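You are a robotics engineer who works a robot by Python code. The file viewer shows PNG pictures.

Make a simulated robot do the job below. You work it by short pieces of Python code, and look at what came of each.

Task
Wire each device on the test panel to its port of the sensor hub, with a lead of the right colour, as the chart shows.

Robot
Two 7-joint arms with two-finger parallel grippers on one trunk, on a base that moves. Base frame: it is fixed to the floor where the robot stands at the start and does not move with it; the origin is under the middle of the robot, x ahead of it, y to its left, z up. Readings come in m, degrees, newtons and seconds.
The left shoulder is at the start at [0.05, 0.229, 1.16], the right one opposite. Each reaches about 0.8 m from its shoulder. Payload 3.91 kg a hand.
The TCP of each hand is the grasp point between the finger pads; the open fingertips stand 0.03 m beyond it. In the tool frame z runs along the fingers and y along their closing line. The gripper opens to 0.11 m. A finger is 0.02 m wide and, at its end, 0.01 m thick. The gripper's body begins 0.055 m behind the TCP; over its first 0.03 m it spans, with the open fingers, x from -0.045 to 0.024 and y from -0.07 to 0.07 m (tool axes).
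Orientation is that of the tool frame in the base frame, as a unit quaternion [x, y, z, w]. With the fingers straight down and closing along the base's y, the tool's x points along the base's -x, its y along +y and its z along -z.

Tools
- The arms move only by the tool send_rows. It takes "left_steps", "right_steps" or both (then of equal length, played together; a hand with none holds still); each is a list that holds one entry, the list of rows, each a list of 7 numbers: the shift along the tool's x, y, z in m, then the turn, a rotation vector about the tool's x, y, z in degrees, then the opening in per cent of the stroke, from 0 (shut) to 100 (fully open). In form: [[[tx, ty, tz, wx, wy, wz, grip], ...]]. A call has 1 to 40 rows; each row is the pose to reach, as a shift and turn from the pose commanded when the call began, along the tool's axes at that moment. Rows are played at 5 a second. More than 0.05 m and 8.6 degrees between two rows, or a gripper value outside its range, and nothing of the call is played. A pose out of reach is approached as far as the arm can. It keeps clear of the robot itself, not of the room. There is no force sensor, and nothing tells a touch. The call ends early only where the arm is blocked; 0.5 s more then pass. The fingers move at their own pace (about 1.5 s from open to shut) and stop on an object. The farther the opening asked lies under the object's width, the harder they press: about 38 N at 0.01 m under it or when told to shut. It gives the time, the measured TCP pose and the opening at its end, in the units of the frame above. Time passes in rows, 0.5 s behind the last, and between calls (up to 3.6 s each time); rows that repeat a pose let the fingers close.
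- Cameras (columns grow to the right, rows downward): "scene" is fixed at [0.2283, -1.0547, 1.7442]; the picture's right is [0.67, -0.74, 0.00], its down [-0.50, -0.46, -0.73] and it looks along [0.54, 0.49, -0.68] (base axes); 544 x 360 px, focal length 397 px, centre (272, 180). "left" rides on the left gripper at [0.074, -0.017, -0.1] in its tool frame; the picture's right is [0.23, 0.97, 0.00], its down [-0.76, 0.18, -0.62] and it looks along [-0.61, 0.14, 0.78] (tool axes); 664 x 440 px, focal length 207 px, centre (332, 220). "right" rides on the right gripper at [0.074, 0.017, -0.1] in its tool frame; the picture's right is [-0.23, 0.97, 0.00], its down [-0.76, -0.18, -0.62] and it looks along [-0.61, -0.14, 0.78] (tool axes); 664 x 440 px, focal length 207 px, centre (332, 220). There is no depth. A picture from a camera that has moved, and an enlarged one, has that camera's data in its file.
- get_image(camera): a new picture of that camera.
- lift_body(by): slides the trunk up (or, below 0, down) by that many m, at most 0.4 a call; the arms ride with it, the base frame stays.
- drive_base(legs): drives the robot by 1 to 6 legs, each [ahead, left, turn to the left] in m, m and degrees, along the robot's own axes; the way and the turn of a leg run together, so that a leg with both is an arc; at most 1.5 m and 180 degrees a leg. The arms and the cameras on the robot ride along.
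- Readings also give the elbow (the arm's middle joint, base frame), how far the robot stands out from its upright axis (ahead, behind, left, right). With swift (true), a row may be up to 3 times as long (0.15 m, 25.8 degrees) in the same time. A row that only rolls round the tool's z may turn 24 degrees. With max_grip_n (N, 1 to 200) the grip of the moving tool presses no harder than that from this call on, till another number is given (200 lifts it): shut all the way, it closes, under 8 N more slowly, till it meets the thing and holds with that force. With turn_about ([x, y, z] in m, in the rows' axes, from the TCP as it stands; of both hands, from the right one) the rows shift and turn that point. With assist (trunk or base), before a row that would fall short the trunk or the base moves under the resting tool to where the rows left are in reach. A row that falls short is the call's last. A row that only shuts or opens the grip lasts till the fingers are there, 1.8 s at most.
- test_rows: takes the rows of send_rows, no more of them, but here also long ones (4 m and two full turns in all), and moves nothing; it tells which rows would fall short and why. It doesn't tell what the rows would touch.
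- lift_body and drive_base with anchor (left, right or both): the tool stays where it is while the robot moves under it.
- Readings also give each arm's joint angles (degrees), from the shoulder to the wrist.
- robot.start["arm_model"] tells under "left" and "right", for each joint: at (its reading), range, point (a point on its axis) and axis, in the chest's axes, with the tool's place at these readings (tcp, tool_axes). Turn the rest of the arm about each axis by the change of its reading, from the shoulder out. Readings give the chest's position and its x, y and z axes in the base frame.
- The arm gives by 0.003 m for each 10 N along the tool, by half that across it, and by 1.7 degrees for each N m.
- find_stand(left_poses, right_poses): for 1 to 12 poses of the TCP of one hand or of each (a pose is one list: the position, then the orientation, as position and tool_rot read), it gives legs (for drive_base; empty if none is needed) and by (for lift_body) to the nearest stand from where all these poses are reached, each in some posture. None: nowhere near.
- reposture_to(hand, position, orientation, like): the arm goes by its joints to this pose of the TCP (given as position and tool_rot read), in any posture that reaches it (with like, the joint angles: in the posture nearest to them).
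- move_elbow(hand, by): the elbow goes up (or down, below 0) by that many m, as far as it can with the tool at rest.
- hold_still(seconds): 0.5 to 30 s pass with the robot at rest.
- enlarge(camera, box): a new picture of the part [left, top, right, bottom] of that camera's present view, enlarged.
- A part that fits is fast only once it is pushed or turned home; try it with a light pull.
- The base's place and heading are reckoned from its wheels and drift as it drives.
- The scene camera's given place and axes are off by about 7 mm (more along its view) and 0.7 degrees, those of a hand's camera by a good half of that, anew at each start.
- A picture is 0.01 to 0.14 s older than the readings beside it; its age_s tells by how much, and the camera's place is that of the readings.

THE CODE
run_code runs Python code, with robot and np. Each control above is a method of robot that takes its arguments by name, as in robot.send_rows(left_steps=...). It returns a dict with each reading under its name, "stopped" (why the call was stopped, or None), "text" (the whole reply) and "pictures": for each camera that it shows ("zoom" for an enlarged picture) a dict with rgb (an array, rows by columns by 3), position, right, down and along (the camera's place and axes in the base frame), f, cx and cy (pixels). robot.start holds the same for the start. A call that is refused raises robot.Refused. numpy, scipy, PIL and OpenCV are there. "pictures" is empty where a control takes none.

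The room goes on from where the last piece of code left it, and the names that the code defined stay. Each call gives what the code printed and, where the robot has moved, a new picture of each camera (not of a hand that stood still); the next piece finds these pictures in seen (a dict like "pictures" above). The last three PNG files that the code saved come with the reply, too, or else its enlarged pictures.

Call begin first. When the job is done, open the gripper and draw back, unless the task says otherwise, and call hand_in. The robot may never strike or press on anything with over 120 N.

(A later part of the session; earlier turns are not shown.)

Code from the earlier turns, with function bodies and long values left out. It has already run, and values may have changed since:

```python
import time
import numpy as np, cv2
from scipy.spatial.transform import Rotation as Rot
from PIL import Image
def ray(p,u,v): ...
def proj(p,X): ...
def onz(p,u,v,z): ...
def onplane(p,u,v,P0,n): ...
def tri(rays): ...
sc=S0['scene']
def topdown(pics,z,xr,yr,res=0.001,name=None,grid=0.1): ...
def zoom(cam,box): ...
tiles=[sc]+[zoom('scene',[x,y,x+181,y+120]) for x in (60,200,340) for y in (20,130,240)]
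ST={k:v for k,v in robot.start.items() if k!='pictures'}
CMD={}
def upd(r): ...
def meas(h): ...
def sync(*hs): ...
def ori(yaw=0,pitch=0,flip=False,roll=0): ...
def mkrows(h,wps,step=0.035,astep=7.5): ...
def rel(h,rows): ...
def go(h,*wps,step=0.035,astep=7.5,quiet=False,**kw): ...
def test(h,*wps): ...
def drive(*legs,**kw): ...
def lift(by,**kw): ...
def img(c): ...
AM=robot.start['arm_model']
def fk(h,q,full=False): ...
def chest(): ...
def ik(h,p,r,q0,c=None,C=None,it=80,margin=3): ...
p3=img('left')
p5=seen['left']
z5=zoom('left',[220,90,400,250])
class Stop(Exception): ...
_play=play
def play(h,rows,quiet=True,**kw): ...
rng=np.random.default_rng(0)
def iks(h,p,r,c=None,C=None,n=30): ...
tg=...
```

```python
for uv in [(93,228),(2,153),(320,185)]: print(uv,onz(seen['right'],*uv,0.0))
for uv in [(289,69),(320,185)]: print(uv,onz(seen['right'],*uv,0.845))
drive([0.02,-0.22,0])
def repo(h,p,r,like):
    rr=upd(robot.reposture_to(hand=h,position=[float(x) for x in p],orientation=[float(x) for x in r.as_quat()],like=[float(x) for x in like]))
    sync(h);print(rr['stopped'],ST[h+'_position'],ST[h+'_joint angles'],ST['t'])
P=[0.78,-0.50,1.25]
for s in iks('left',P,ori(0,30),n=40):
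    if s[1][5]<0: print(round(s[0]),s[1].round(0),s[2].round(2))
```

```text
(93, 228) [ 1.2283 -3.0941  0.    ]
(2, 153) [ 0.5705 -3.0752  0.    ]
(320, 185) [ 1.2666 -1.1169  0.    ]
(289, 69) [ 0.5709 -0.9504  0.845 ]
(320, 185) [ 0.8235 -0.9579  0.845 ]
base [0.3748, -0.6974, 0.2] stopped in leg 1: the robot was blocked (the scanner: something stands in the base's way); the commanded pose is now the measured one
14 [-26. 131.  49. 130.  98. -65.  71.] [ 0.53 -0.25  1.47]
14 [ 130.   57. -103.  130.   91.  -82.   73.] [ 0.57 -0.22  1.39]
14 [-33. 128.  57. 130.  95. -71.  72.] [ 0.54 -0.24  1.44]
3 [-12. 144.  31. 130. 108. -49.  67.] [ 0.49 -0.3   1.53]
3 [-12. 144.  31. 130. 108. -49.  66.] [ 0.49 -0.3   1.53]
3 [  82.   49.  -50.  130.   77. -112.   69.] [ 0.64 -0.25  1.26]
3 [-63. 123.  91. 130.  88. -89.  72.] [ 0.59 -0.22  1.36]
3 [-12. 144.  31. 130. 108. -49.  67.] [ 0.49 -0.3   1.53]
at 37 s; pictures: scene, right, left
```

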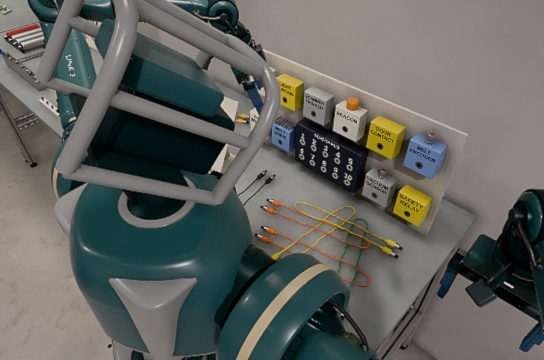

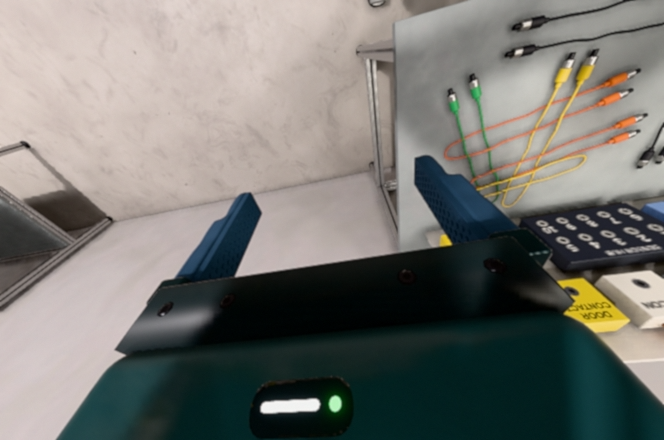

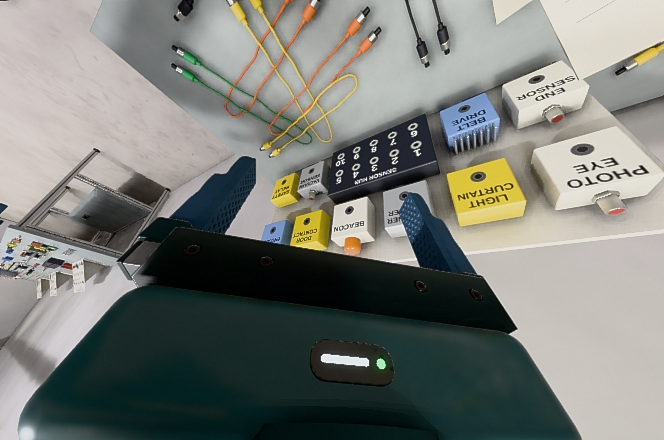

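```python
p,r=CMD['left']
go('left',([0.84,-0.52,1.38],r))
P=[0.86,-0.52,1.38]
q,e=ik('left',P,ori(0,45),[110,45,-100,100,90,-80,60]);print(q,e)
repo('left',P,ori(0,45),q)
print(test('left',([0.80,-0.52,1.10],ori(0,30))))
```

```text
left at [ 0.8391 -0.5223  1.3813] err mm [-0.9 -2.3  1.3] ang 0.13 w 0.1101 q [157.2, 32.4, -135.8, 89.2, -35.8, 74.4, 171.3] t 37.9
[129.6907  45.974  -92.0583 109.4698  84.6191 -85.5416  63.5951] 4.590966477629089e-05
None [0.8595, -0.5198, 1.3795] [128.1, 46.0, -89.8, 109.5, 83.9, -86.9, 63.7] 42.0
every row is in reach
at 42 s; pictures: scene, left
```

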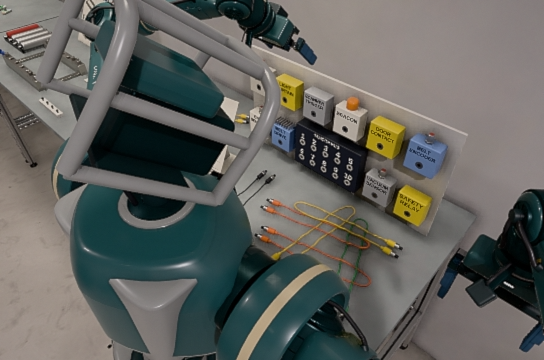

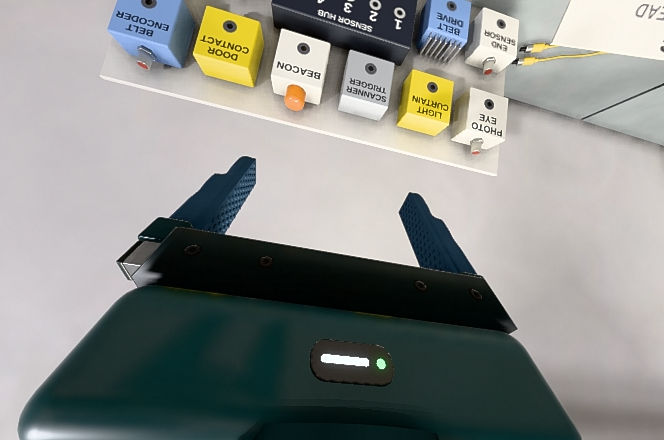

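```python
go('left',([0.82,-0.55,1.22],ori(0,35)),([0.84,-0.55,1.08],ori(0,30)))
print(ST['left_elbow'])
z=zoom('left',[260,100,420,206])
```

```text
left at [ 0.8379 -0.5495  1.0801] err mm [-2.1  0.5  0.1] ang 0.36 w 0.1101 q [98.7, 43.8, -106.6, 122.1, 59.1, -73.3, 85.0] t 44.5
[0.6602, -0.2704, 1.31]
at 44 s; pictures: scene, left, 059_zoom.png
```

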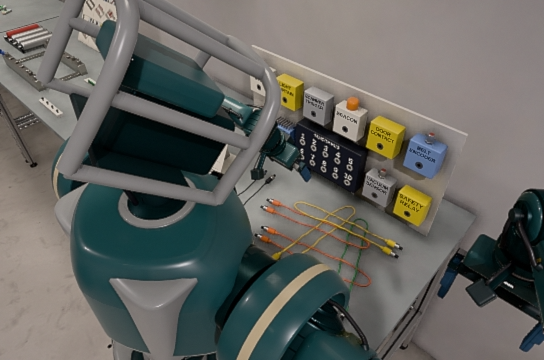

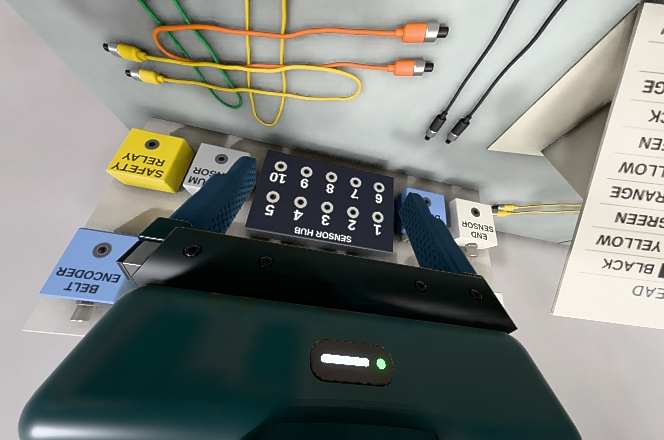

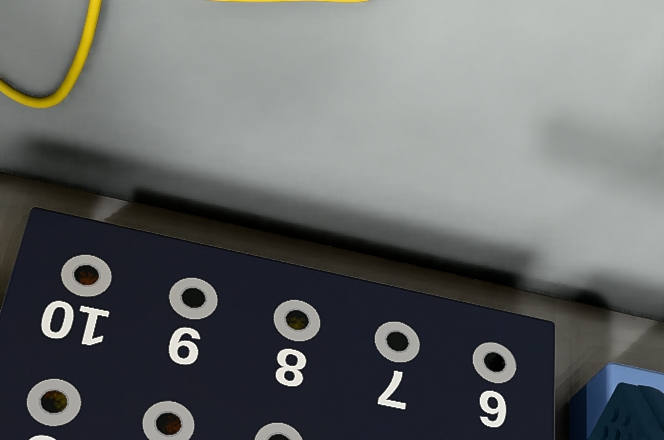

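```python
pa=seen['left'];print({k:v for k,v in pa.items() if k!='rgb'});print({k:v for k,v in z.items() if k!='rgb'})
print(tri([ray(sc,302,141),ray(pa,378,217)]),tri([ray(sc,347,181),ray(pa,281,166)]),tri([ray(sc,257,130),ray(pa,476,212)]),tri([ray(sc,405,213),ray(pa,152,145)]))
print('chart TR',tri([ray(sc,239,100),ray(pa,553,316)]),'BR',tri([ray(sc,215,194),ray(pa,640,3)]),'foot',tri([ray(sc,250,162),ray(pa,489,150)]))
def rectx(pics,x,yr,zr,res=0.001,name=None):
    zs=np.arange(zr[1],zr[0],-res);ys=np.arange(yr[1],yr[0],-res)
    Z,Y=np.meshgrid(zs,ys,indexing='ij')
    P=np.stack([np.full_like(Z,x),Y,Z],-1).reshape(-1,3)
    out=np.zeros(Z.shape+(3,),np.uint8)
    for p in pics:
        uv=proj(p,P).reshape(Z.shape+(2,)).astype(np.float32)
        im=cv2.remap(p['rgb'],uv[...,0]-0.5,uv[...,1]-0.5,cv2.INTER_CUBIC)
        h,w=p['rgb'].shape[:2]
        m=(uv[...,0]>1)&(uv[...,0]<w-1)&(uv[...,1]>1)&(uv[...,1]<h-1)&(((P-p['position'])@p['along']).reshape(Z.shape)>0)
        out[m]=im[m]
    if name: Image.fromarray(out).save(name)
    return out
t0=time.time();z=zoom('left',[270,150,390,230]);print(time.time()-t0)
o=rectx(tiles,1.03,(-0.95,-0.15),(0.82,1.25),0.001,'panel.png')
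```

```text
{'position': array([ 0.7242, -0.5661,  1.1299]), 'right': array([-0.1968,  0.9744, -0.1086]), 'down': array([0.3476, 0.1729, 0.9216]), 'along': array([ 0.9167,  0.1437, -0.3728]), 'f': 207.4, 'cx': 332.0, 'cy': 220.0, 'age_s': 0.074}
{'position': array([ 0.7242, -0.5661,  1.1299]), 'right': array([-0.1968,  0.9744, -0.1086]), 'down': array([0.3476, 0.1729, 0.9216]), 'along': array([ 0.9167,  0.1437, -0.3728]), 'f': 860.5, 'cx': 298.8, 'cy': 498.1, 'age_s': 0.074}
(array([ 1.0391, -0.4405,  0.9784]), [0.0048, 0.0048]) (array([ 1.0499, -0.6199,  0.9085]), [0.0029, 0.0029]) (array([ 1.0009, -0.2775,  0.9573]), [0.0034, 0.0034]) (array([ 1.0399, -0.8213,  0.9228]), [0.0056, 0.0056])
chart TR (array([ 0.9164, -0.2915,  1.117 ]), [0.0029, 0.0029]) BR (array([ 0.7711, -0.3111,  0.852 ]), [0.0048, 0.0048]) foot (array([ 0.8779, -0.3708,  0.9478]), [0.0007, 0.0007])
0.9156107902526855
at 44 s; pictures: panel.png
```

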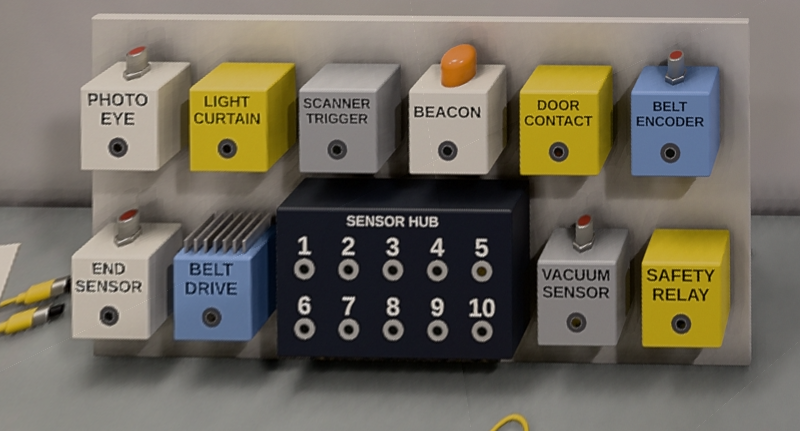

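```python
SK={}
for i in range(5):
    SK[str(i+1)]=np.array([1.04,-0.445-0.045*i,0.975]);SK[str(i+6)]=np.array([1.04,-0.445-0.045*i,0.915])
for n,y in zip(['photo','light','scan','beacon','door','enc'],[-0.258,-0.369,-0.48,-0.591,-0.702,-0.813]): SK[n]=np.array([1.04,y,1.095])
for n,y in zip(['end','drive','vac','safety'],[-0.248,-0.352,-0.72,-0.825]): SK[n]=np.array([1.04,y,0.925])
GM=np.zeros((440,664),np.uint8)
for poly in ([(168,220),(213,170),(245,153),(259,158),(252,200),(227,238)],[(396,210),(412,188),(447,220),(482,280),(408,272)],[(113,260),(158,213),(492,268),(522,330),(588,440),(15,440),(18,410),(128,285)]):
    cv2.fillPoly(GM,[np.array(poly,np.int32)],1)
GM=cv2.dilate(GM,np.ones((5,5),np.uint8))
def patch(p,C,ex,ey,half,res):
    a=np.arange(-half,half+res/2,res);A,B=np.meshgrid(a,a)
    P=(np.array(C)+A[...,None]*ex+B[...,None]*ey).reshape(-1,3)
    uv=proj(p,P).reshape(A.shape+(2,)).astype(np.float32)
    return cv2.remap(p['rgb'],uv[...,0]-0.5,uv[...,1]-0.5,cv2.INTER_CUBIC,borderMode=cv2.BORDER_REPLICATE)
EY=np.array([0,-1.,0]);EZ=np.array([0,0,-1.])
def ringfit(p,C,search=0.012,Rr=(0.0085,0.0125),res=0.0002):
    half=search+0.016
    im=patch(p,C,EY,EZ,half,res);f=cv2.GaussianBlur(im.astype(np.float32),(0,0),1.2)
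    n=im.shape[0];c0=(n-1)/2
    gx=cv2.Sobel(f,cv2.CV_32F,1,0);gy=cv2.Sobel(f,cv2.CV_32F,0,1)
    best=None
    for Rm in np.arange(Rr[0],Rr[1],0.0004):
        r=Rm/res;k=int(r+4);yy,xx=np.mgrid[-k:k+1,-k:k+1];d=np.hypot(xx,yy)+1e-6
        w=np.exp(-(d-r)**2/2/1.2**2);w/=w.sum()
        m=np.hypot(gx,gy).mean(2,keepdims=True)+25
        s=np.linalg.norm(cv2.filter2D(gx/m,-1,(w*xx/d).astype(np.float32))+cv2.filter2D(gy/m,-1,(w*yy/d).astype(np.float32)),axis=2)
        Y,X=np.mgrid[:n,:n];s[np.hypot(X-c0,Y-c0)>search/res]=0
        j=np.unravel_index(s.argmax(),s.shape)
        if best is None or s[j]>best[0]: best=(s[j],j[1],j[0],r)
    _,cx,cy,r=best;cx=float(cx);cy=float(cy)
    th=np.linspace(0,2*np.pi,90,endpoint=False)
    for it in range(2):
        rs=r+np.arange(-5,5.01,0.25)
        mx=(cx+np.outer(np.cos(th),rs)).astype(np.float32);my=(cy+np.outer(np.sin(th),rs)).astype(np.float32)
        pr=cv2.remap(f,mx,my,cv2.INTER_CUBIC);g=np.linalg.norm(pr[:,4:]-pr[:,:-4],axis=2);rm=rs[2:-2]
        w=np.clip(g-0.6*g.max(1,keepdims=True),0,None);re=(w*rm).sum(1)/(w.sum(1)+1e-9)
        ok=g.max(1)>0.35*np.median(g.max(1));A=np.c_[np.ones(90),np.cos(th),np.sin(th)];ok0=ok.copy()
        for _ in range(6):
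            co=np.linalg.lstsq(A[ok],re[ok],rcond=None)[0];e=re-A@co;ok=ok0&(np.abs(e)<max(0.7,2.5*np.median(np.abs(e[ok]))))
        r=co[0];cx+=co[1];cy+=co[2]
    X=np.array(C)+(cx-c0)*res*EY+(cy-c0)*res*EZ
    vis=im.copy();cv2.circle(vis,(int(cx*16),int(cy*16)),int(r*16),(255,0,0),1,cv2.LINE_AA,4)
    return dict(X=X,R=r*res,frac=ok.mean(),rms=float(np.sqrt((e[ok]**2).mean())*res),score=best[0],vis=vis)
def zoomat(cam,base,pts,minw=110):
    uv=np.atleast_2d(proj(base,np.array(pts)));lo=uv.min(0);hi=uv.max(0);H,W=base['rgb'].shape[:2]
    w=min(W,max(minw,hi[0]-lo[0],(hi[1]-lo[1])*W/H));h=w*H/W;c=(lo+hi)/2
    x0=np.clip(c[0]-w/2,0,W-w);y0=np.clip(c[1]-h/2,0,H-h)
    return zoom(cam,[x0,y0,x0+w,y0+h])
def mosaic(ims,name,cols=5):
    h=max(i.shape[0] for i in ims);w=max(i.shape[1] for i in ims);rows=(len(ims)+cols-1)//cols
    o=np.zeros((rows*h,min(cols,len(ims))*w,3),np.uint8)
    for k,i in enumerate(ims): o[k//cols*h:k//cols*h+i.shape[0],k%cols*w:k%cols*w+i.shape[1]]=i
    Image.fromarray(o).save(name)
ims=[]
for n in map(str,range(1,11)):
    d=ringfit(z,SK[n],0.02);print(n,d['X'],round(d['R'],5),round(d['frac'],2),round(d['rms'],6),round(float(d['score']),2));ims.append(d['vis'][::2,::2])
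mosaic(ims,'m.png')
```

```text
1 [ 1.04   -0.4363  0.981 ] 0.01033 1.0 3.8e-05 1.49
2 [ 1.04   -0.4818  0.9806] 0.0103 1.0 3.3e-05 1.47
3 [ 1.04   -0.5272  0.9803] 0.01029 1.0 2.9e-05 1.45
4 [ 1.04   -0.5725  0.9799] 0.01026 1.0 3.1e-05 1.46
5 [ 1.04   -0.6178  0.9796] 0.01026 0.68 3.3e-05 1.03
6 [ 1.04   -0.4355  0.9203] 0.01033 1.0 4.5e-05 1.49
7 [ 1.04   -0.4811  0.92  ] 0.01032 1.0 3.8e-05 1.49
8 [ 1.04   -0.5265  0.9197] 0.0103 1.0 3.6e-05 1.45
9 [ 1.04   -0.5719  0.9194] 0.01029 1.0 3.3e-05 1.46
10 [ 1.04   -0.6171  0.9192] 0.01027 1.0 3.6e-05 1.47
at 44 s; pictures: m.png
```

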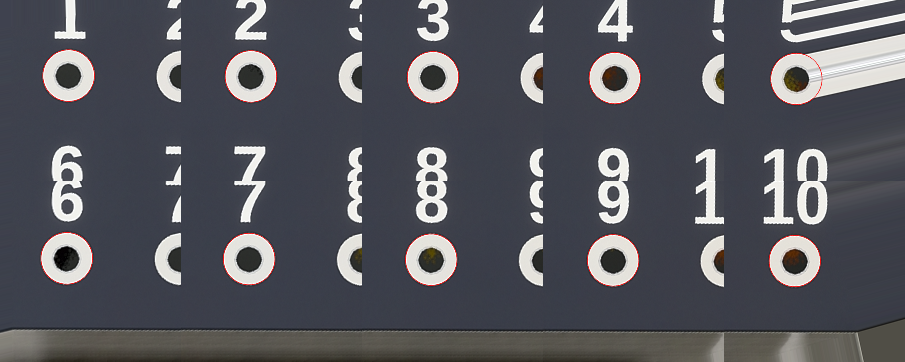

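```python
for i in range(5):
    SK[str(i+1)]=np.array([1.038,-0.4363-0.045*i,0.981]);SK[str(i+6)]=np.array([1.038,-0.4363-0.045*i,0.921])
for n in ['photo','light','scan','beacon','door','enc','end','drive','vac','safety']: SK[n]=SK[n]+[-0.002,0.008,0.005]
def visible(base,X,cam='left',mask=None):
    mask=GM if mask is None else mask
    pts=[X+0.012*v for v in (EY,-EY,EZ,-EZ)]
    if (X-base['position'])@base['along']<0.03: return False
    d=X-base['position']
    if d[0]/np.linalg.norm(d)<0.5: return False
    for u,v in proj(base,np.array(pts)):
        if not(3<u<660 and 3<v<436) or mask[int(v),int(u)]: return False
    return True
OBS=[];VIEWS=[]
def snap(h='left',names=None,search=0.012,show=None):
    base=img(h);todo=[n for n in (names or SK) if visible(base,SK[n])];res={};ims=[]
    while todo:
        grp=[todo[0]];uv0=proj(base,SK[todo[0]])
        for n in todo[1:]:
            uv=proj(base,np.array([SK[m] for m in grp+[n]]))
            if np.ptp(uv[:,0])<150 and np.ptp(uv[:,1])<90: grp.append(n)
        pts=[SK[n]+(0.012+search)*v for n in grp for v in (EY,-EY,EZ,-EZ)]
        z=zoomat(h,base,pts)
        for n in grp:
            todo.remove(n);d=ringfit(z,SK[n],search)
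            good=d['frac']>0.8 and d['rms']<1.2e-4 and 0.0092<d['R']<0.0112
            if good: res[n]=d
            v=d['vis'][::2,::2].copy();cv2.putText(v,n+('' if good else ' BAD'),(2,12),0,0.45,(0,255,0),1);ims.append(v)
    if show and ims: mosaic(ims,show,7)
    return base,res
def record(h='left',**kw):
    base,res=snap(h,**kw)
    Rc=np.array([base['right'],base['down'],base['along']]).T
    VIEWS.append(dict(h=h,c=np.array(base['position']),Rc=Rc,cmd=CMD[h],meas=meas(h),q=ST[h+'_joint angles'],chest=chest()))
    for n,d in res.items():
        v=Rc.T@(d['X']-base['position']);OBS.append((len(VIEWS)-1,n,v/np.linalg.norm(v),d['R']/np.linalg.norm(v)))
    print(len(VIEWS)-1,list(res));return base,res
b,res=record(show='m.png',search=0.016)
for n,d in res.items(): print(n,d['X'],d['R'])
```

```text
0 ['1', '6', '2', '7', '3', '8', '4', '9', '5', '10', 'enc', 'end', 'safety']
1 [ 1.038  -0.4371  0.9819] 0.01027188086441244
6 [ 1.038  -0.4364  0.9216] 0.010285378238531505
2 [ 1.038  -0.4823  0.9816] 0.010256308738016329
7 [ 1.038  -0.4816  0.9213] 0.010277405787453201
3 [ 1.038  -0.5275  0.9812] 0.010236282710316432
8 [ 1.038  -0.5268  0.921 ] 0.010250120460810622
4 [ 1.038  -0.5725  0.9809] 0.010220418769977346
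9 [ 1.038  -0.5718  0.9208] 0.010235918682340523
5 [ 1.038  -0.6174  0.9806] 0.010198477915749404
10 [ 1.038  -0.6168  0.9205] 0.010203662706623907
enc [ 1.038  -0.8072  1.0985] 0.010006294804378686
end [ 1.038  -0.2342  0.9329] 0.0102126632292762
safety [ 1.038  -0.8157  0.9293] 0.010019244773630571
at 44 s; pictures: m.png
```

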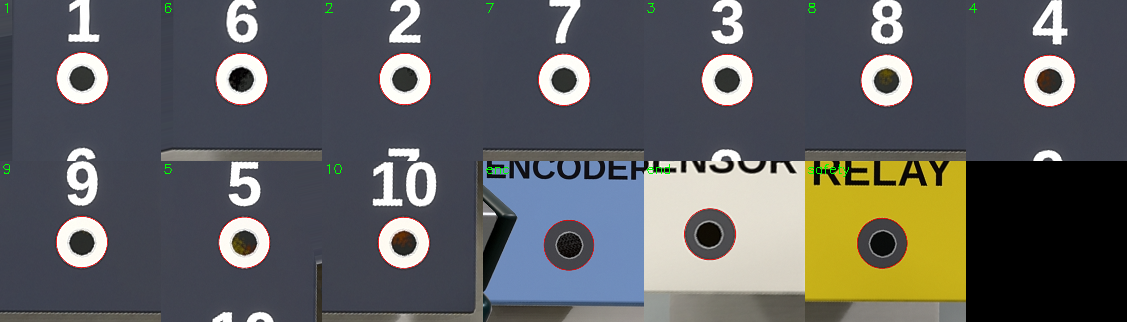

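```python
CP=[([0.92,-0.53,1.00],ori(0,30)),([0.92,-0.50,1.02],ori(25,35)),([0.90,-0.60,0.99],ori(-20,40)),([0.92,-0.74,1.00],ori(0,35)),([0.92,-0.72,1.15],ori(0,40)),([0.91,-0.56,1.16],ori(0,35,roll=20)),([0.90,-0.48,1.18],ori(25,35)),([0.88,-0.52,1.10],ori(35,45)),([0.86,-0.60,1.10],ori(10,45,roll=-20)),([0.90,-0.66,1.12],ori(-15,20))]
q=ST['left_joint angles'];c,C=chest()
for p,r in CP:
    q,e=ik('left',p,r,q);print(q.round(0),round(e,4),c+C@fk('left',q,True)[2][3],np.array(p)-r.apply([0,0,0.19]))
```

```text
[  89.   39. -110.  101.   54.  -59.   76.] 0.0 [ 0.6766 -0.2901  1.2689] [ 0.825  -0.53    1.1645]
[  90.   37. -108.  102.   49.  -75.  100.] 0.0 [ 0.6816 -0.2972  1.2706] [ 0.8212 -0.5461  1.1756]
[  88.   36. -114.  106.   37.  -48.   77.] 0.0001 [ 0.6854 -0.3036  1.2607] [ 0.7852 -0.5582  1.1355]
[  84.    5. -106.   82.   50.  -70.   90.] 0.0 [ 0.7329 -0.4628  1.2425] [ 0.811  -0.74    1.1556]
[ 99.  11. -97.  93.  58. -79.  87.] 0.0 [ 0.7289 -0.4286  1.3239] [ 0.7979 -0.72    1.2955]
[ 106.   29. -104.  105.   63.  -89.   70.] 0.0 [ 0.6946 -0.3353  1.3498] [ 0.801  -0.6132  1.3063]
[105.  45. -98. 109.  66. -88.  89.] 0.0 [ 0.6501 -0.266   1.3376] [ 0.8012 -0.5261  1.3356]
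[  97.   33. -107.  113.   50.  -96.  116.] 0.0001 [ 0.6919 -0.3156  1.3062] [ 0.7699 -0.5971  1.2344]
[  93.   40. -104.  125.   35.  -72.  117.] 0.0 [ 0.6744 -0.2871  1.2876] [ 0.7197 -0.5781  1.2262]
[ 104.   22. -105.   93.   86.  -69.   58.] 0.0 [ 0.7115 -0.3743  1.3473] [ 0.8372 -0.6432  1.2985]
at 44 s; pictures: none, as the robot has not moved
```

```python
for n,d in res.items(): SK[n]=d['X'].copy()
for p,r in CP:
    go('left',(p,r))
    record(search=0.014)
```

```text
left at [ 0.9191 -0.5276  0.9992] err mm [-0.9  2.4 -0.8] ang 0.27 w 0.1101 q [89.7, 39.0, -110.5, 100.9, 54.5, -59.2, 76.1] t 45.7
1 ['7', '8', '9', 'end', 'vac', 'safety']
left at [ 0.9201 -0.4977  1.0201] err mm [0.1 2.3 0.1] ang 0.39 w 0.1101 q [90.5, 37.4, -109.2, 102.1, 49.5, -75.1, 100.8] t 46.9
2 ['1', '6', '2', '7', '8', 'drive', '9', '5', '10']
left at [ 0.9018 -0.5979  0.9899] err mm [ 1.8  2.1 -0.1] ang 0.36 w 0.1101 q [87.6, 36.1, -114.0, 106.6, 37.0, -48.4, 76.8] t 48.8
3 ['1', '6', '7', '9', '10', 'vac', 'light', 'drive']
left at [ 0.9208 -0.7392  0.9989] err mm [ 0.8  0.8 -1.1] ang 0.57 w 0.1101 q [84.3, 4.6, -105.8, 81.8, 50.0, -70.0, 90.2] t 50.3
4 ['1', '6', '2', '7', '8', 'light', 'vac']
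left at [ 0.9191 -0.7182  1.1494] err mm [-0.9  1.8 -0.6] ang 0.29 w 0.1101 q [99.6, 11.1, -98.1, 93.0, 58.7, -79.0, 86.8] t 51.7
5 ['1', '6', '2', '7', '3', '8', '4', '9', '5', '10', 'light', 'scan', 'door', 'vac', 'safety']
left at [ 0.9108 -0.5589  1.1592] err mm [ 0.8  1.1 -0.8] ang 0.30 w 0.1101 q [106.2, 29.1, -104.6, 105.1, 63.2, -88.3, 70.6] t 53.1
6 ['1', '6', '2', '7', '3', '8', '4', '9', '5', '10', 'photo', 'light', 'scan', 'beacon', 'enc', 'drive', 'vac', 'safety']
left at [ 0.9015 -0.4787  1.1805] err mm [1.5 1.3 0.5] ang 0.43 w 0.1101 q [106.4, 44.6, -99.5, 109.4, 66.3, -87.6, 89.7] t 54.5
7 ['1', '6', '2', '7', '3', '8', '4', 'beacon', '9', '5', 'light', 'scan', 'drive']
left at [ 0.881  -0.5191  1.1013] err mm [1.  0.9 1.3] ang 0.11 w 0.1101 q [98.1, 33.1, -107.4, 112.9, 50.6, -95.5, 116.8] t 55.6
8 ['1', '6', '2', '7', '3', '8', '4', 'drive', '9', '5', 'end']
left at [ 0.8608 -0.5995  1.1006] err mm [0.8 0.5 0.6] ang 0.45 w 0.1101 q [94.3, 39.3, -105.3, 124.7, 35.6, -71.9, 117.2] t 57.2
9 ['6', '2', '7', '3', '8', '4', '9', '5', '10', 'beacon', 'enc', 'vac', 'end', 'drive', 'safety']
left at [ 0.9019 -0.6597  1.1202] err mm [1.9 0.3 0.2] ang 0.45 w 0.1101 q [102.3, 21.5, -102.5, 93.0, 84.1, -70.9, 58.3] t 58.7
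10 ['1', '6', '2', '7', '3', '8', '9', '5', '10', 'light', 'drive', 'vac']
at 59 s; pictures: scene, left, 121_zoom.png, 122_zoom.png, 123_zoom.png
```

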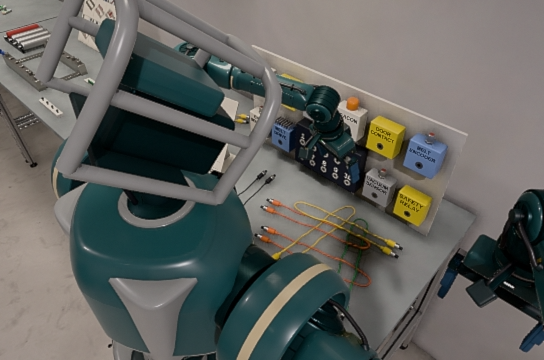

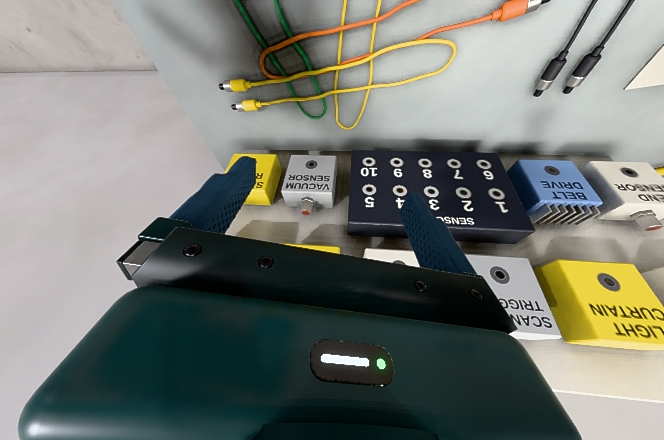

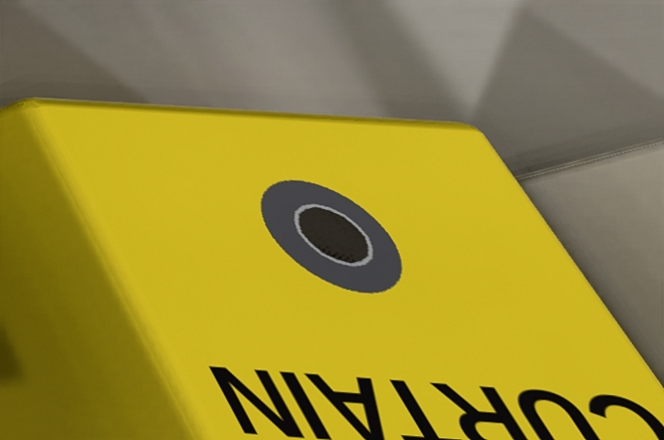

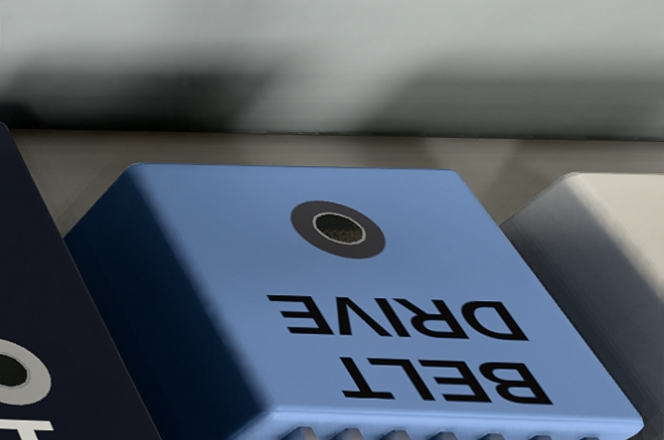

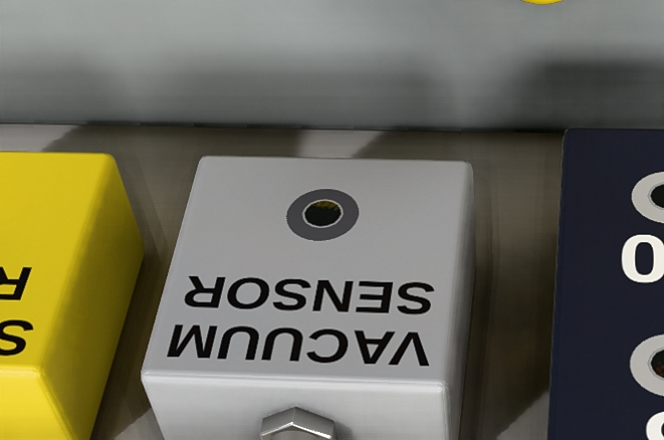

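```python
from scipy.optimize import least_squares
names=list(SK);nv=len(VIEWS)
def unpack(x):
    return x[:3],x[3:6],x[6],x[7:7+3*len(names)].reshape(-1,3),x[7+3*len(names):].reshape(-1,6)
def resid(x,sp=0.0004,sr=0.001):
    dt,dr,df,P,V=unpack(x);r=[]
    Rd=Rot.from_rotvec(dr).as_matrix()
    cams=[(w['c']+w['Rc']@(dt+V[i,:3]),w['Rc']@Rd@Rot.from_rotvec(V[i,3:]).as_matrix()) for i,w in enumerate(VIEWS)]
    for i,n,v,ang in OBS:
        c,Rc=cams[i];d=Rc.T@(P[names.index(n)]-c)
        r+=list((d[:2]/d[2]*(1+df)-v[:2]/v[2])*v[2]/0.0003)
    r+=list((V[:,:3]/sp).ravel())+list((V[:,3:]/sr).ravel())+list(dt/0.004)+list(dr/0.008)+[df/0.005]
    r+=list((P[:,0]-P[:,0].mean())/0.005)
    return np.array(r)
x0=np.r_[np.zeros(7),np.array([SK[n] for n in names]).ravel(),np.zeros(6*nv)]
s=least_squares(resid,x0,x_scale=1e-3,loss='soft_l1')
dt,dr,df,P,V=unpack(s.x)
print('dt',dt*1000,'dr',np.degrees(dr),'df',df,'rms',np.sqrt((s.fun[:2*len(OBS)]**2).mean()))
cov=np.linalg.inv(s.jac.T@s.jac);print(np.sqrt(np.diag(cov))[:7]*1000)
for n,p in zip(names,P):print(n,p,sum(o[1]==n for o in OBS))
print(np.c_[V[:,:3]*1000,np.degrees(V[:,3:])].round(2))
for w in VIEWS:
    pm,rm=w['meas'];pc,rc=w['cmd'];P_,T_=fk('left',w['q']);c,C=w['chest']
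    print(rm.inv().apply(w['c']-pm)*1000,rc.inv().apply(w['c']-pc)*1000,(C@T_).T@(w['c']-c-C@P_)*1000,np.degrees((rm.inv()*Rot.from_matrix(w['Rc'])).as_rotvec()).round(2))
```

```text
dt [ 1.2543  0.1101 -3.8718] dr [-0.2264 -0.5775 -0.3979] df 0.0007737313990253243 rms 0.1816409695838037
[0.7175 0.8941 0.9126 1.4199 1.9744 1.4971 1.34  ]
1 [ 1.0364 -0.44    0.9831] 9
6 [ 1.0364 -0.4399  0.9229] 10
2 [ 1.0364 -0.4851  0.983 ] 9
7 [ 1.0365 -0.485   0.9229] 11
3 [ 1.0365 -0.5302  0.9829] 7
8 [ 1.0366 -0.5301  0.9228] 10
4 [ 1.0366 -0.5753  0.9828] 6
9 [ 1.0366 -0.5752  0.9227] 10
5 [ 1.0366 -0.6204  0.9827] 8
10 [ 1.0367 -0.6203  0.9226] 7
photo [ 1.0365 -0.2493  1.1036] 1
light [ 1.0361 -0.3622  1.1035] 6
scan [ 1.0362 -0.4745  1.1033] 3
beacon [ 1.0364 -0.5867  1.1031] 3
door [ 1.0365 -0.699   1.1029] 1
enc [ 1.0365 -0.811   1.1027] 3
end [ 1.0363 -0.2395  0.9332] 4
drive [ 1.0363 -0.3448  0.9331] 7
vac [ 1.0368 -0.7156  0.9324] 7
safety [ 1.0369 -0.8209  0.9323] 5
[[-0.23 -0.36  0.84  0.1   0.01  0.01]
 [ 0.69  0.68  1.19 -0.05  0.03  0.01]
 [ 0.   -0.25  0.09  0.01 -0.06  0.06]
 [-0.27  0.28  0.42  0.02 -0.04  0.04]
 [-2.07  0.24 -0.19  0.08 -0.01 -0.01]
 [ 0.15 -0.35 -0.49  0.04 -0.03  0.03]
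 [ 0.36 -0.84  0.02  0.04  0.04 -0.19]
 [ 0.2   0.64 -0.02 -0.03 -0.06 -0.02]
 [-0.54 -0.   -0.81 -0.04 -0.04  0.11]
 [-0.18  0.32 -1.7  -0.09  0.16 -0.04]
 [ 1.33 -0.34  0.08 -0.08  0.15 -0.21]]
[  73.4786  -16.3283 -100.0878] [  75.3357  -16.1    -101.1147] [ 74.0151 -15.4998 -99.866 ] [-32.48 -25.8   73.7 ]
[  74.8309  -17.1867 -100.1182] [ 75.8991 -14.9    -99.9388] [ 74.6222 -15.8922 -98.7526] [-32.51 -25.74  73.81]
[  73.3084  -16.7292 -101.1537] [  72.9975  -14.612  -100.1885] [ 73.9986 -15.754  -99.6807] [-32.46 -25.77  73.66]
[  76.0013  -16.9457 -101.439 ] [  75.4072  -13.9451 -100.7394] [ 74.6777 -15.1916 -99.5203] [-32.55 -25.71  73.75]
[ 75.5032 -14.3188 -99.7531] [ 74.9214 -14.1    -98.7279] [ 75.0074 -13.6588 -97.4399] [-32.69 -25.84  73.8 ]
[ 72.7273 -17.5303 -99.7381] [ 74.0902 -15.8    -99.6342] [  74.8144  -16.464  -100.6626] [-32.54 -25.76  73.79]
[  74.3483  -16.485  -102.3386] [  73.8768  -15.8791 -101.2658] [  73.3431  -16.3079 -101.0128] [-32.49 -25.8   73.89]
[  74.2009  -16.7152 -100.041 ] [ 73.1015 -16.1584 -98.7964] [  74.2914  -16.7446 -100.9146] [-32.51 -25.59  73.74]
[ 73.8664 -16.1056 -99.178 ] [ 72.0677 -16.0974 -99.0792] [  73.5939  -16.2886 -100.058 ] [-32.45 -25.81  73.59]
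[ 73.5748 -16.033  -98.8618] [ 72.6799 -15.7148 -98.6034] [ 74.3321 -16.0492 -99.4428] [-32.52 -25.84  73.77]
[  74.0711  -18.1581 -100.3561] [  72.0095  -18.0875 -100.0633] [  73.2893  -16.5177 -100.2176] [-32.32 -25.74  73.89]
at 59 s; pictures: none, as the robot has not moved
```

```python
Pm=P.copy();cen=Pm[:10].mean(0);scl=0.045/np.mean(-np.diff(Pm[0:10:2,1]))
for n,p in zip(names,Pm):
    SK[n]=cen+(p-cen)*scl; SK[n][0]=1.0365-0.001*(SK[n][1]+0.53)
CAL={'left':(dt.copy(),Rot.from_rotvec(dr).as_matrix())}
def setpose(p,c,Rc):
    q=dict(p);q['position']=c;q['right'],q['down'],q['along']=Rc[:,0],Rc[:,1],Rc[:,2];return q
def getpose(p):
    return np.array(p['position'],float),Rot.from_matrix(np.array([p['right'],p['down'],p['along']]).T).as_matrix()
def cal(p,h='left'):
    c,Rc=getpose(p);d,Rd=CAL[h];return setpose(p,c+Rc@d,Rc@Rd)
def pnp(p,obs,sp=0.001,sr=0.002,sig=0.0002):
    # obs: list of (X world, unit ray in camera axes)
    c,Rc=getpose(p)
    def f(x):
        R_=Rc@Rot.from_rotvec(x[3:]).as_matrix();r=[]
        for X,v in obs:
            d=R_.T@(X-c-x[:3]);r+=list((d[:2]/d[2]-v[:2]/v[2])*v[2]/sig)
        return np.r_[r,x[:3]/sp,x[3:]/sr]
    s=least_squares(f,np.zeros(6),x_scale=1e-3,loss='soft_l1')
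    return c+s.x[:3],Rc@Rot.from_rotvec(s.x[3:]).as_matrix(),s.x,float(np.sqrt((s.fun[:-6]**2).mean()))
def camray(p,X):
    c,Rc=getpose(p);v=Rc.T@(X-c);return v/np.linalg.norm(v)
obs=[]
for n in SK:
    for t in tiles[1:]:
        uv=proj(t,SK[n])
        if 25<uv[0]<520 and 25<uv[1]<335:
            d=ringfit(t,SK[n],0.025)
            if d['frac']>0.8 and 0.0093<d['R']<0.011: obs.append((SK[n],camray(t,d['X'])))
            break
c,Rc,x,rms=pnp(sc,obs,0.015,0.015,0.0003);print(len(obs),x,rms)
c0,Rc0=getpose(sc);CAL['scene']=(Rc0.T@(c-c0),Rc0.T@Rc)
scc=cal(sc,'scene');pac=cal(pa)
for n in SK: print(n,SK[n],end='; ')
print()
print('chart TR',tri([ray(scc,239,100),ray(pac,553,316)]),'BR',tri([ray(scc,215,194),ray(pac,640,3)]))
print(test('left',([0.84,-0.47,1.02],ori(0,20))))
go('left',([0.86,-0.48,1.00],ori(0,20)))
pb=cal(img('left'))
zb=cal(zoomat('left',pb,[[0.9,-0.34,0.86],[0.98,-0.42,0.86]]))
```

```text
13 [ 0.0158 -0.0094  0.0003  0.0044 -0.018  -0.0094] 0.13468915521940508
1 [ 1.0364 -0.4402  0.983 ]; 6 [ 1.0364 -0.4401  0.923 ]; 2 [ 1.0365 -0.4852  0.9829]; 7 [ 1.0365 -0.4851  0.9229]; 3 [ 1.0365 -0.5302  0.9828]; 8 [ 1.0365 -0.5301  0.9228]; 4 [ 1.0365 -0.5752  0.9827]; 9 [ 1.0365 -0.5751  0.9227]; 5 [ 1.0366 -0.6202  0.9827]; 10 [ 1.0366 -0.6201  0.9227]; photo [ 1.0362 -0.2499  1.1032]; light [ 1.0363 -0.3626  1.1032]; scan [ 1.0364 -0.4746  1.103 ]; beacon [ 1.0366 -0.5866  1.1027]; door [ 1.0367 -0.6986  1.1025]; enc [ 1.0368 -0.8103  1.1024]; end [ 1.0362 -0.2401  0.9332]; drive [ 1.0363 -0.3452  0.9332]; vac [ 1.0367 -0.7152  0.9325]; safety [ 1.0368 -0.8202  0.9324]; 
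chart TR (array([ 0.9249, -0.2755,  1.116 ]), [0.0018, 0.0018]) BR (array([ 0.7725, -0.3053,  0.8507]), [0.0006, 0.0006])
every row is in reach
left at [ 0.8584 -0.4791  1.0005] err mm [-1.6  0.9  0.5] ang 0.26 w 0.1101 q [94.3, 49.4, -114.5, 110.1, 65.1, -60.8, 69.3] t 60.6
at 61 s; pictures: scene, left, 128_zoom.png
```

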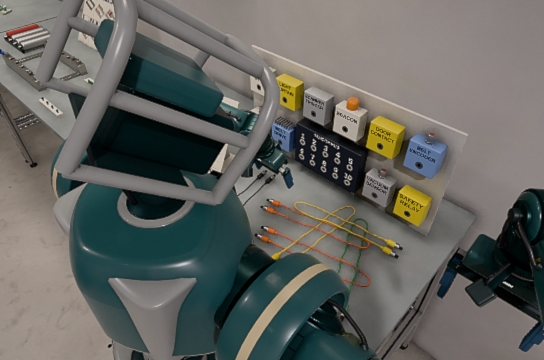

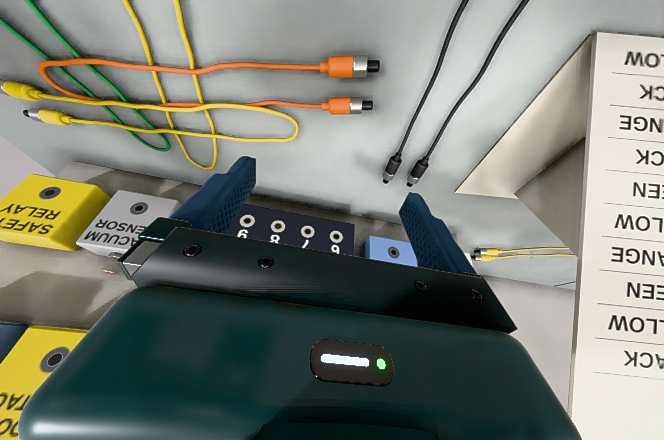

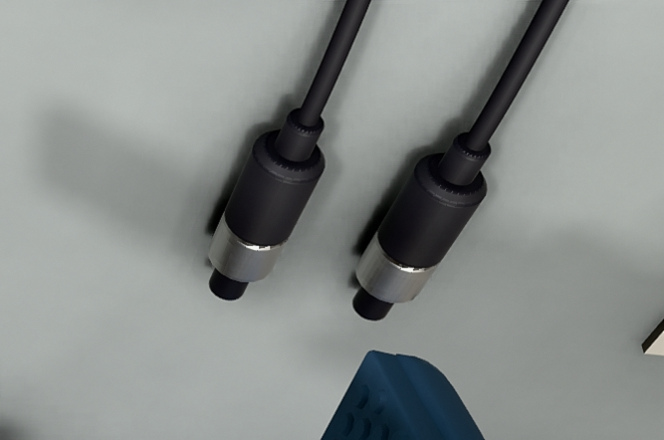

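```python
def refined(h='left',names=None,mask=None):
    base,res=snap(h,names=names,search=0.008)
    pc=cal(base,h)
    if len(res)>=2:
        c,Rc,x,rms=pnp(pc,[(SK[n],camray(base,d['X'])) for n,d in res.items()])
        print('pnp',len(res),(x[:3]*1000).round(1),np.degrees(x[3:]).round(2),round(rms,2))
        pc=setpose(pc,c,Rc)
    return pc
def zc(pc,pts,h='left',minw=110):
    z=zoomat(h,pc,pts,minw);c,Rc=getpose(pc);return setpose(z,c,Rc)
pb=refined()
print(onz(pb,355,67,0.858),onz(pb,350,105,0.858))
X1=onz(pb,352,67,0.858)
z1=zc(pb,[X1]);Image.fromarray(z1['rgb']).save('a.png')
go('left',([0.84,-0.60,0.99],ori(35,25)))
pb2=refined()
z2=zc(pb2,[X1]);Image.fromarray(z2['rgb']).save('b.png')
```

```text
pnp 2 [-0.2  1.3 -0.3] [ 0.04  0.01 -0.18] 0.32
[ 0.8355 -0.4749  0.858 ] [ 0.869  -0.4697  0.858 ]
left at [ 0.8401 -0.598   0.9892] err mm [ 0.1  2.  -0.8] ang 0.27 w 0.1101 q [87.1, 22.8, -108.2, 103.9, 60.3, -84.6, 122.2] t 62.0
at 62 s; pictures: scene, left, a.png, b.png
```

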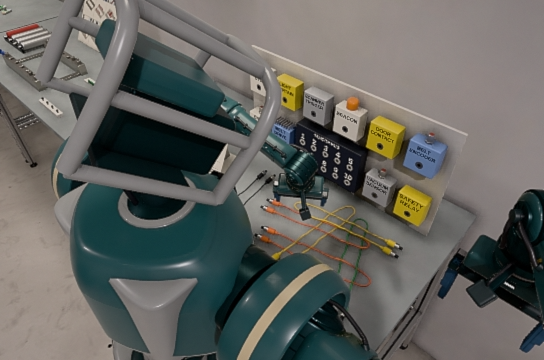

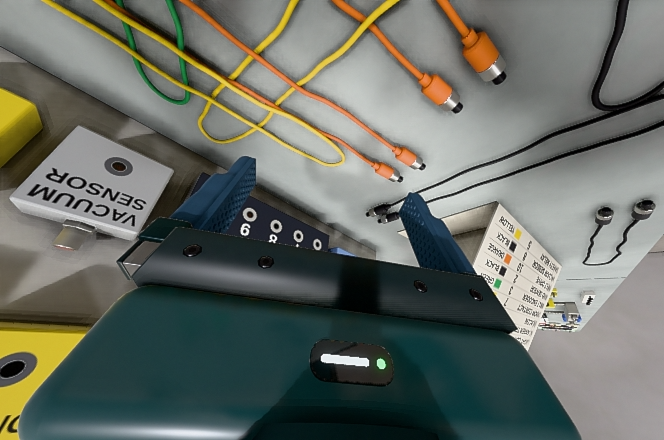

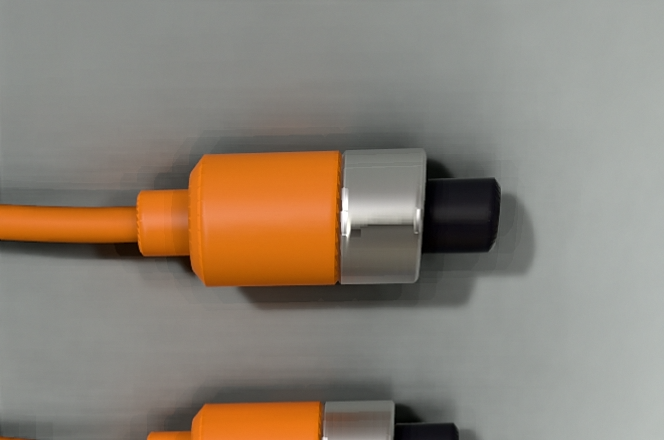

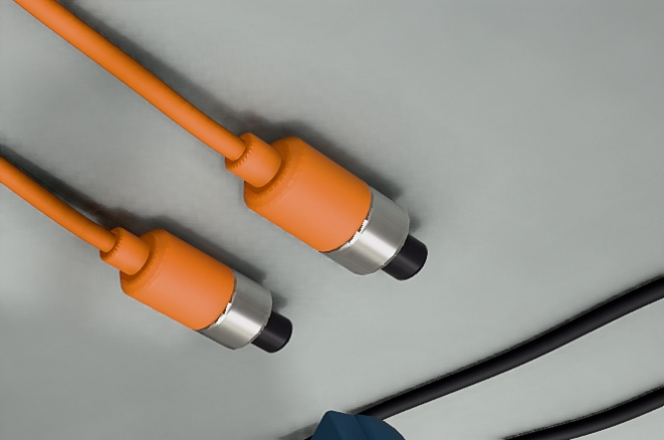

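```python
from scipy.spatial import ConvexHull
DIM=dict(rp=0.004,Lp=0.011,rc=0.0075,Lc=0.011,rb=0.0074,Lb=0.021,rr=0.0037,Lr=0.007,ch=0.002,pc=0.0007)
def secs(D):
    a=D['Lp'];b=a+D['Lc'];c=b+D['Lb'];d=c+D['Lr']
    return [[(0,D['rp']-D['pc']),(D['pc'],D['rp']),(a+0.001,D['rp'])],
            [(a,D['rc']-0.0005),(a+0.0005,D['rc']),(b,D['rc'])],
            [(b,D['rb']),(c-D['ch'],D['rb']),(c,D['rb']-D['ch'])],
            [(c-0.001,D['rr']),(d-0.0005,D['rr']),(d,D['rr']-0.0005)]]
def frame(a):
    a=a/np.linalg.norm(a);u=np.cross([0.013,0.007,1.],a);u/=np.linalg.norm(u);return a,u,np.cross(a,u)
NA=72;TH=np.linspace(0,2*np.pi,NA,endpoint=False)
def verts(D):
    return [np.concatenate([np.c_[np.full(NA,-s),r*np.cos(TH),r*np.sin(TH)] for s,r in sec]) for sec in secs(D)]
def contour(p,T,a,D,sp=4):
    F=np.array(frame(a));Vs=verts(D);S=secs(D);out=[]
    Cl=F@(p['position']-T)
    for k,V in enumerate(Vs):
        uv=proj(p,T+V@F);h=ConvexHull(uv).vertices;acc=0
        for i,j in zip(h,np.roll(h,-1)):
            e=uv[j]-uv[i];l=np.linalg.norm(e);nrm=np.array([e[1],-e[0]])/(l+1e-9)
            while acc<l: out.append((k,i,j,acc/l,nrm[0],nrm[1]));acc+=sp
            acc-=l
    o=np.array(out);L=local(o,Vs)
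    d=Cl-L;d/=np.linalg.norm(d,axis=1)[:,None]
    Q=L[:,None]+d[:,None]*np.arange(0,0.05,0.0005)[None,:,None];s=-Q[...,0];r=np.hypot(Q[...,1],Q[...,2]);hid=np.zeros(len(o),bool)
    for k,sec in enumerate(S):
        ss,rr=np.array(sec).T
        hid|=((s>ss[0]+2e-4)&(s<ss[-1]-2e-4)&(r<np.interp(s,ss,rr)+1e-4)).any(1)&(o[:,0]!=k)
    return o[~hid]
def local(o,Vs):
    L=np.zeros((len(o),3))
    for k,V in enumerate(Vs):
        m=o[:,0]==k;t=o[m,3:4];L[m]=V[o[m,1].astype(int)]*(1-t)+V[o[m,2].astype(int)]*t
    return L
def edges(p,uv,nrm,rg,skip=None):
    f=cv2.GaussianBlur(p['rgb'].astype(np.float32),(0,0),0.8);f=np.sqrt(np.clip(f,0,None)+8)*16
    t=np.arange(-rg-1,rg+1.01,0.5);tg=np.c_[-nrm[:,1],nrm[:,0]];pr=0
    for k in(-1.5,0,1.5):
        m=(uv[:,None]+k*tg[:,None]+t[None,:,None]*nrm[:,None]-0.5).astype(np.float32)
        pr=pr+cv2.remap(f,m[...,0],m[...,1],cv2.INTER_LINEAR,borderMode=cv2.BORDER_REPLICATE)/3
    g=np.linalg.norm(pr[:,4:]-pr[:,:-4],axis=2);t=t[2:-2]
    j=(g*np.exp(-(t/rg)**2*0.7)).argmax(1);j=np.clip(j,1,len(t)-2);i=np.arange(len(j))
    den=g[i,j-1]-2*g[i,j]+g[i,j+1];off=np.where(den<-1e-6,np.clip(0.5*(g[i,j-1]-g[i,j+1])/np.minimum(den,-1e-6),-1,1),0)
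    w=np.clip((g[i,j]-8)/25,0,1);H,W=f.shape[:2]
    w*=(uv[:,0]>3)&(uv[:,0]<W-3)&(uv[:,1]>3)&(uv[:,1]<H-3)
    if skip is not None: w*=1-skip[np.clip(uv[:,1].astype(int),0,H-1),np.clip(uv[:,0].astype(int),0,W-1)]
    return uv+(t[j]+0.5*off)[:,None]*nrm,w
def fitplug(pics,T,a,prior=None,free=(),rgs=(25,16,10,6,4,3),skips=None,D=None):
    D=dict(D or DIM);T=np.array(T,float);a=np.array(a,float)/np.linalg.norm(a)
    for rg in rgs:
        data=[];F=np.array(frame(a));Vs=verts(D)
        for i,p in enumerate(pics):
            o=contour(p,T,a,D);uv=proj(p,T+local(o,Vs)@F);e,w=edges(p,uv,o[:,4:6],rg,None if skips is None else skips[i]);data.append((p,o,e,w))
        fr=free if rg<=6 else ()
        def un(x):
            D2=dict(D)
            for k,v in zip(fr,x[5:]):D2[k]+=v
            a2=a+x[3]*F[1]*30+x[4]*F[2]*30
            return T+x[:3],a2/np.linalg.norm(a2),D2
        def f(x):
            T2,a2,D2=un(x);F2=np.array(frame(a2));V2=verts(D2)
            r=[((proj(p,T2+local(o,V2)@F2)-e)*o[:,4:6]).sum(1)*w/max(0.7,rg/5) for p,o,e,w in data]
            if prior: r.append(np.repeat(np.array(prior(T2,a2))/5,25))
            return np.concatenate(r+[x/0.01])
        s=least_squares(f,np.zeros(5+len(fr)),x_scale=1e-3,loss='cauchy')
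        T,a,D=un(s.x)
    F=np.array(frame(a));Vs=verts(D);vis=[];q=[]
    for p,o,e,w in data:
        uv=proj(p,T+local(o,Vs)@F);r=np.abs(((uv-e)*o[:,4:6]).sum(1));im=p['rgb'].copy()
        for (u,v),ri,wi in zip(uv,r,w): cv2.circle(im,(int((u-.5)*16),int((v-.5)*16)),16,(0,255,255) if (ri<1.2 and wi>0.2) else (255,0,255),-1,cv2.LINE_AA,4)
        vis.append(im);q.append(round(float(((r<1.2)&(w>0.2)).mean()),2))
    return dict(T=T,a=a,D=D,vis=vis,q=q)
T0,e=tri([ray(z1,498,215),ray(z2,412,262)]);B0,e2=tri([ray(z1,138,223),ray(z2,240,152)]);print(T0,e,B0,e2)
F1=fitplug([z1,z2],T0,T0-B0,free=list(DIM),rgs=(16,10,6,6,4,3,3))
print(F1['T'],F1['a'],{k:round(v*1000,2) for k,v in F1['D'].items()},F1['q']);mosaic(F1['vis'],'m.png')
```

```text
[ 0.8296 -0.4542  0.8569] [0.0004, 0.0004] [ 0.843  -0.5054  0.8579] [0.0005, 0.0005]
[ 0.8302 -0.4543  0.8567] [-0.2574  0.9662 -0.0147] {'rp': np.float64(4.31), 'Lp': np.float64(10.88), 'rc': np.float64(7.97), 'Lc': np.float64(11.64), 'rb': np.float64(7.92), 'Lb': np.float64(20.07), 'rr': np.float64(3.99), 'Lr': np.float64(6.64), 'ch': np.float64(-0.13), 'pc': np.float64(0.88)} [0.82, 0.26]
at 62 s; pictures: m.png
```

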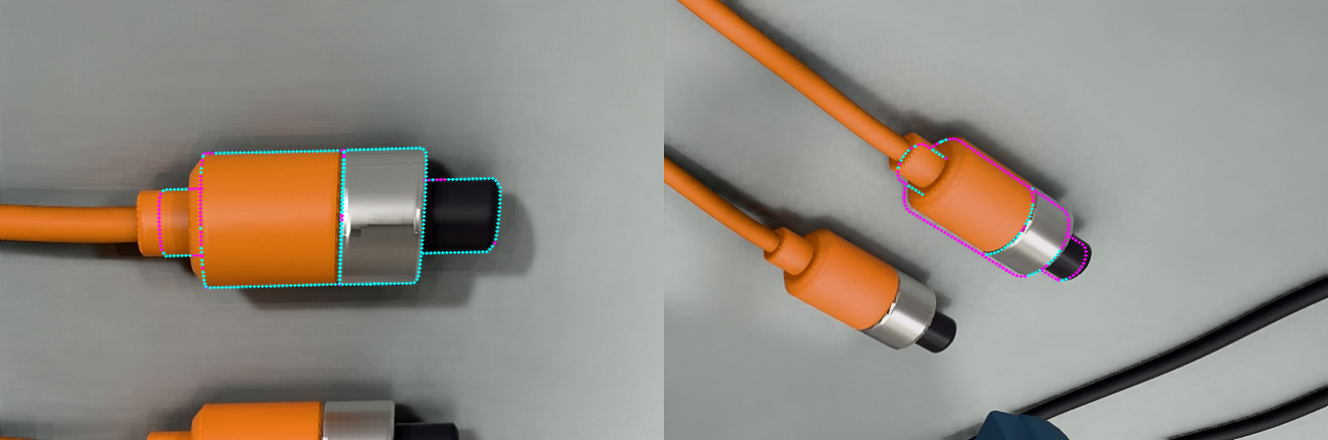

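```python
DIM=dict(rp=0.0043,Lp=0.011,rc=0.008,Lc=0.0118,rb=0.0079,Lb=0.0222,rr=0.004,Lr=0.008,ch=0.002,pc=0.0008)
vis=[]
for zz in (z1,z2):
    pri=lambda T,a:[(T[2]-0.857)/2e-5,a[2]/0.01]
    Fz=fitplug([zz],F1['T'],F1['a'],prior=pri,free=list(DIM),rgs=(12,8,6,4,3,3));vis+=Fz['vis']
    print(Fz['T'],Fz['a'],{k:round(float(v)*1000,2) for k,v in Fz['D'].items()},Fz['q'])
mosaic(vis,'m.png')
```

```text
[ 0.8301 -0.4544  0.857 ] [-0.2578  0.9661 -0.0142] {'rp': 4.31, 'Lp': 10.87, 'rc': 7.96, 'Lc': 11.63, 'rb': 7.93, 'Lb': 22.14, 'rr': 3.97, 'Lr': 7.85, 'ch': 2.06, 'pc': 0.94} [0.95]
[ 0.8292 -0.454   0.857 ] [-0.2574  0.9663 -0.0043] {'rp': 4.35, 'Lp': 11.08, 'rc': 7.93, 'Lc': 12.1, 'rb': 7.94, 'Lb': 22.95, 'rr': 3.95, 'Lr': 7.09, 'ch': 3.03, 'pc': 1.02} [0.89]
at 62 s; pictures: m.png
```

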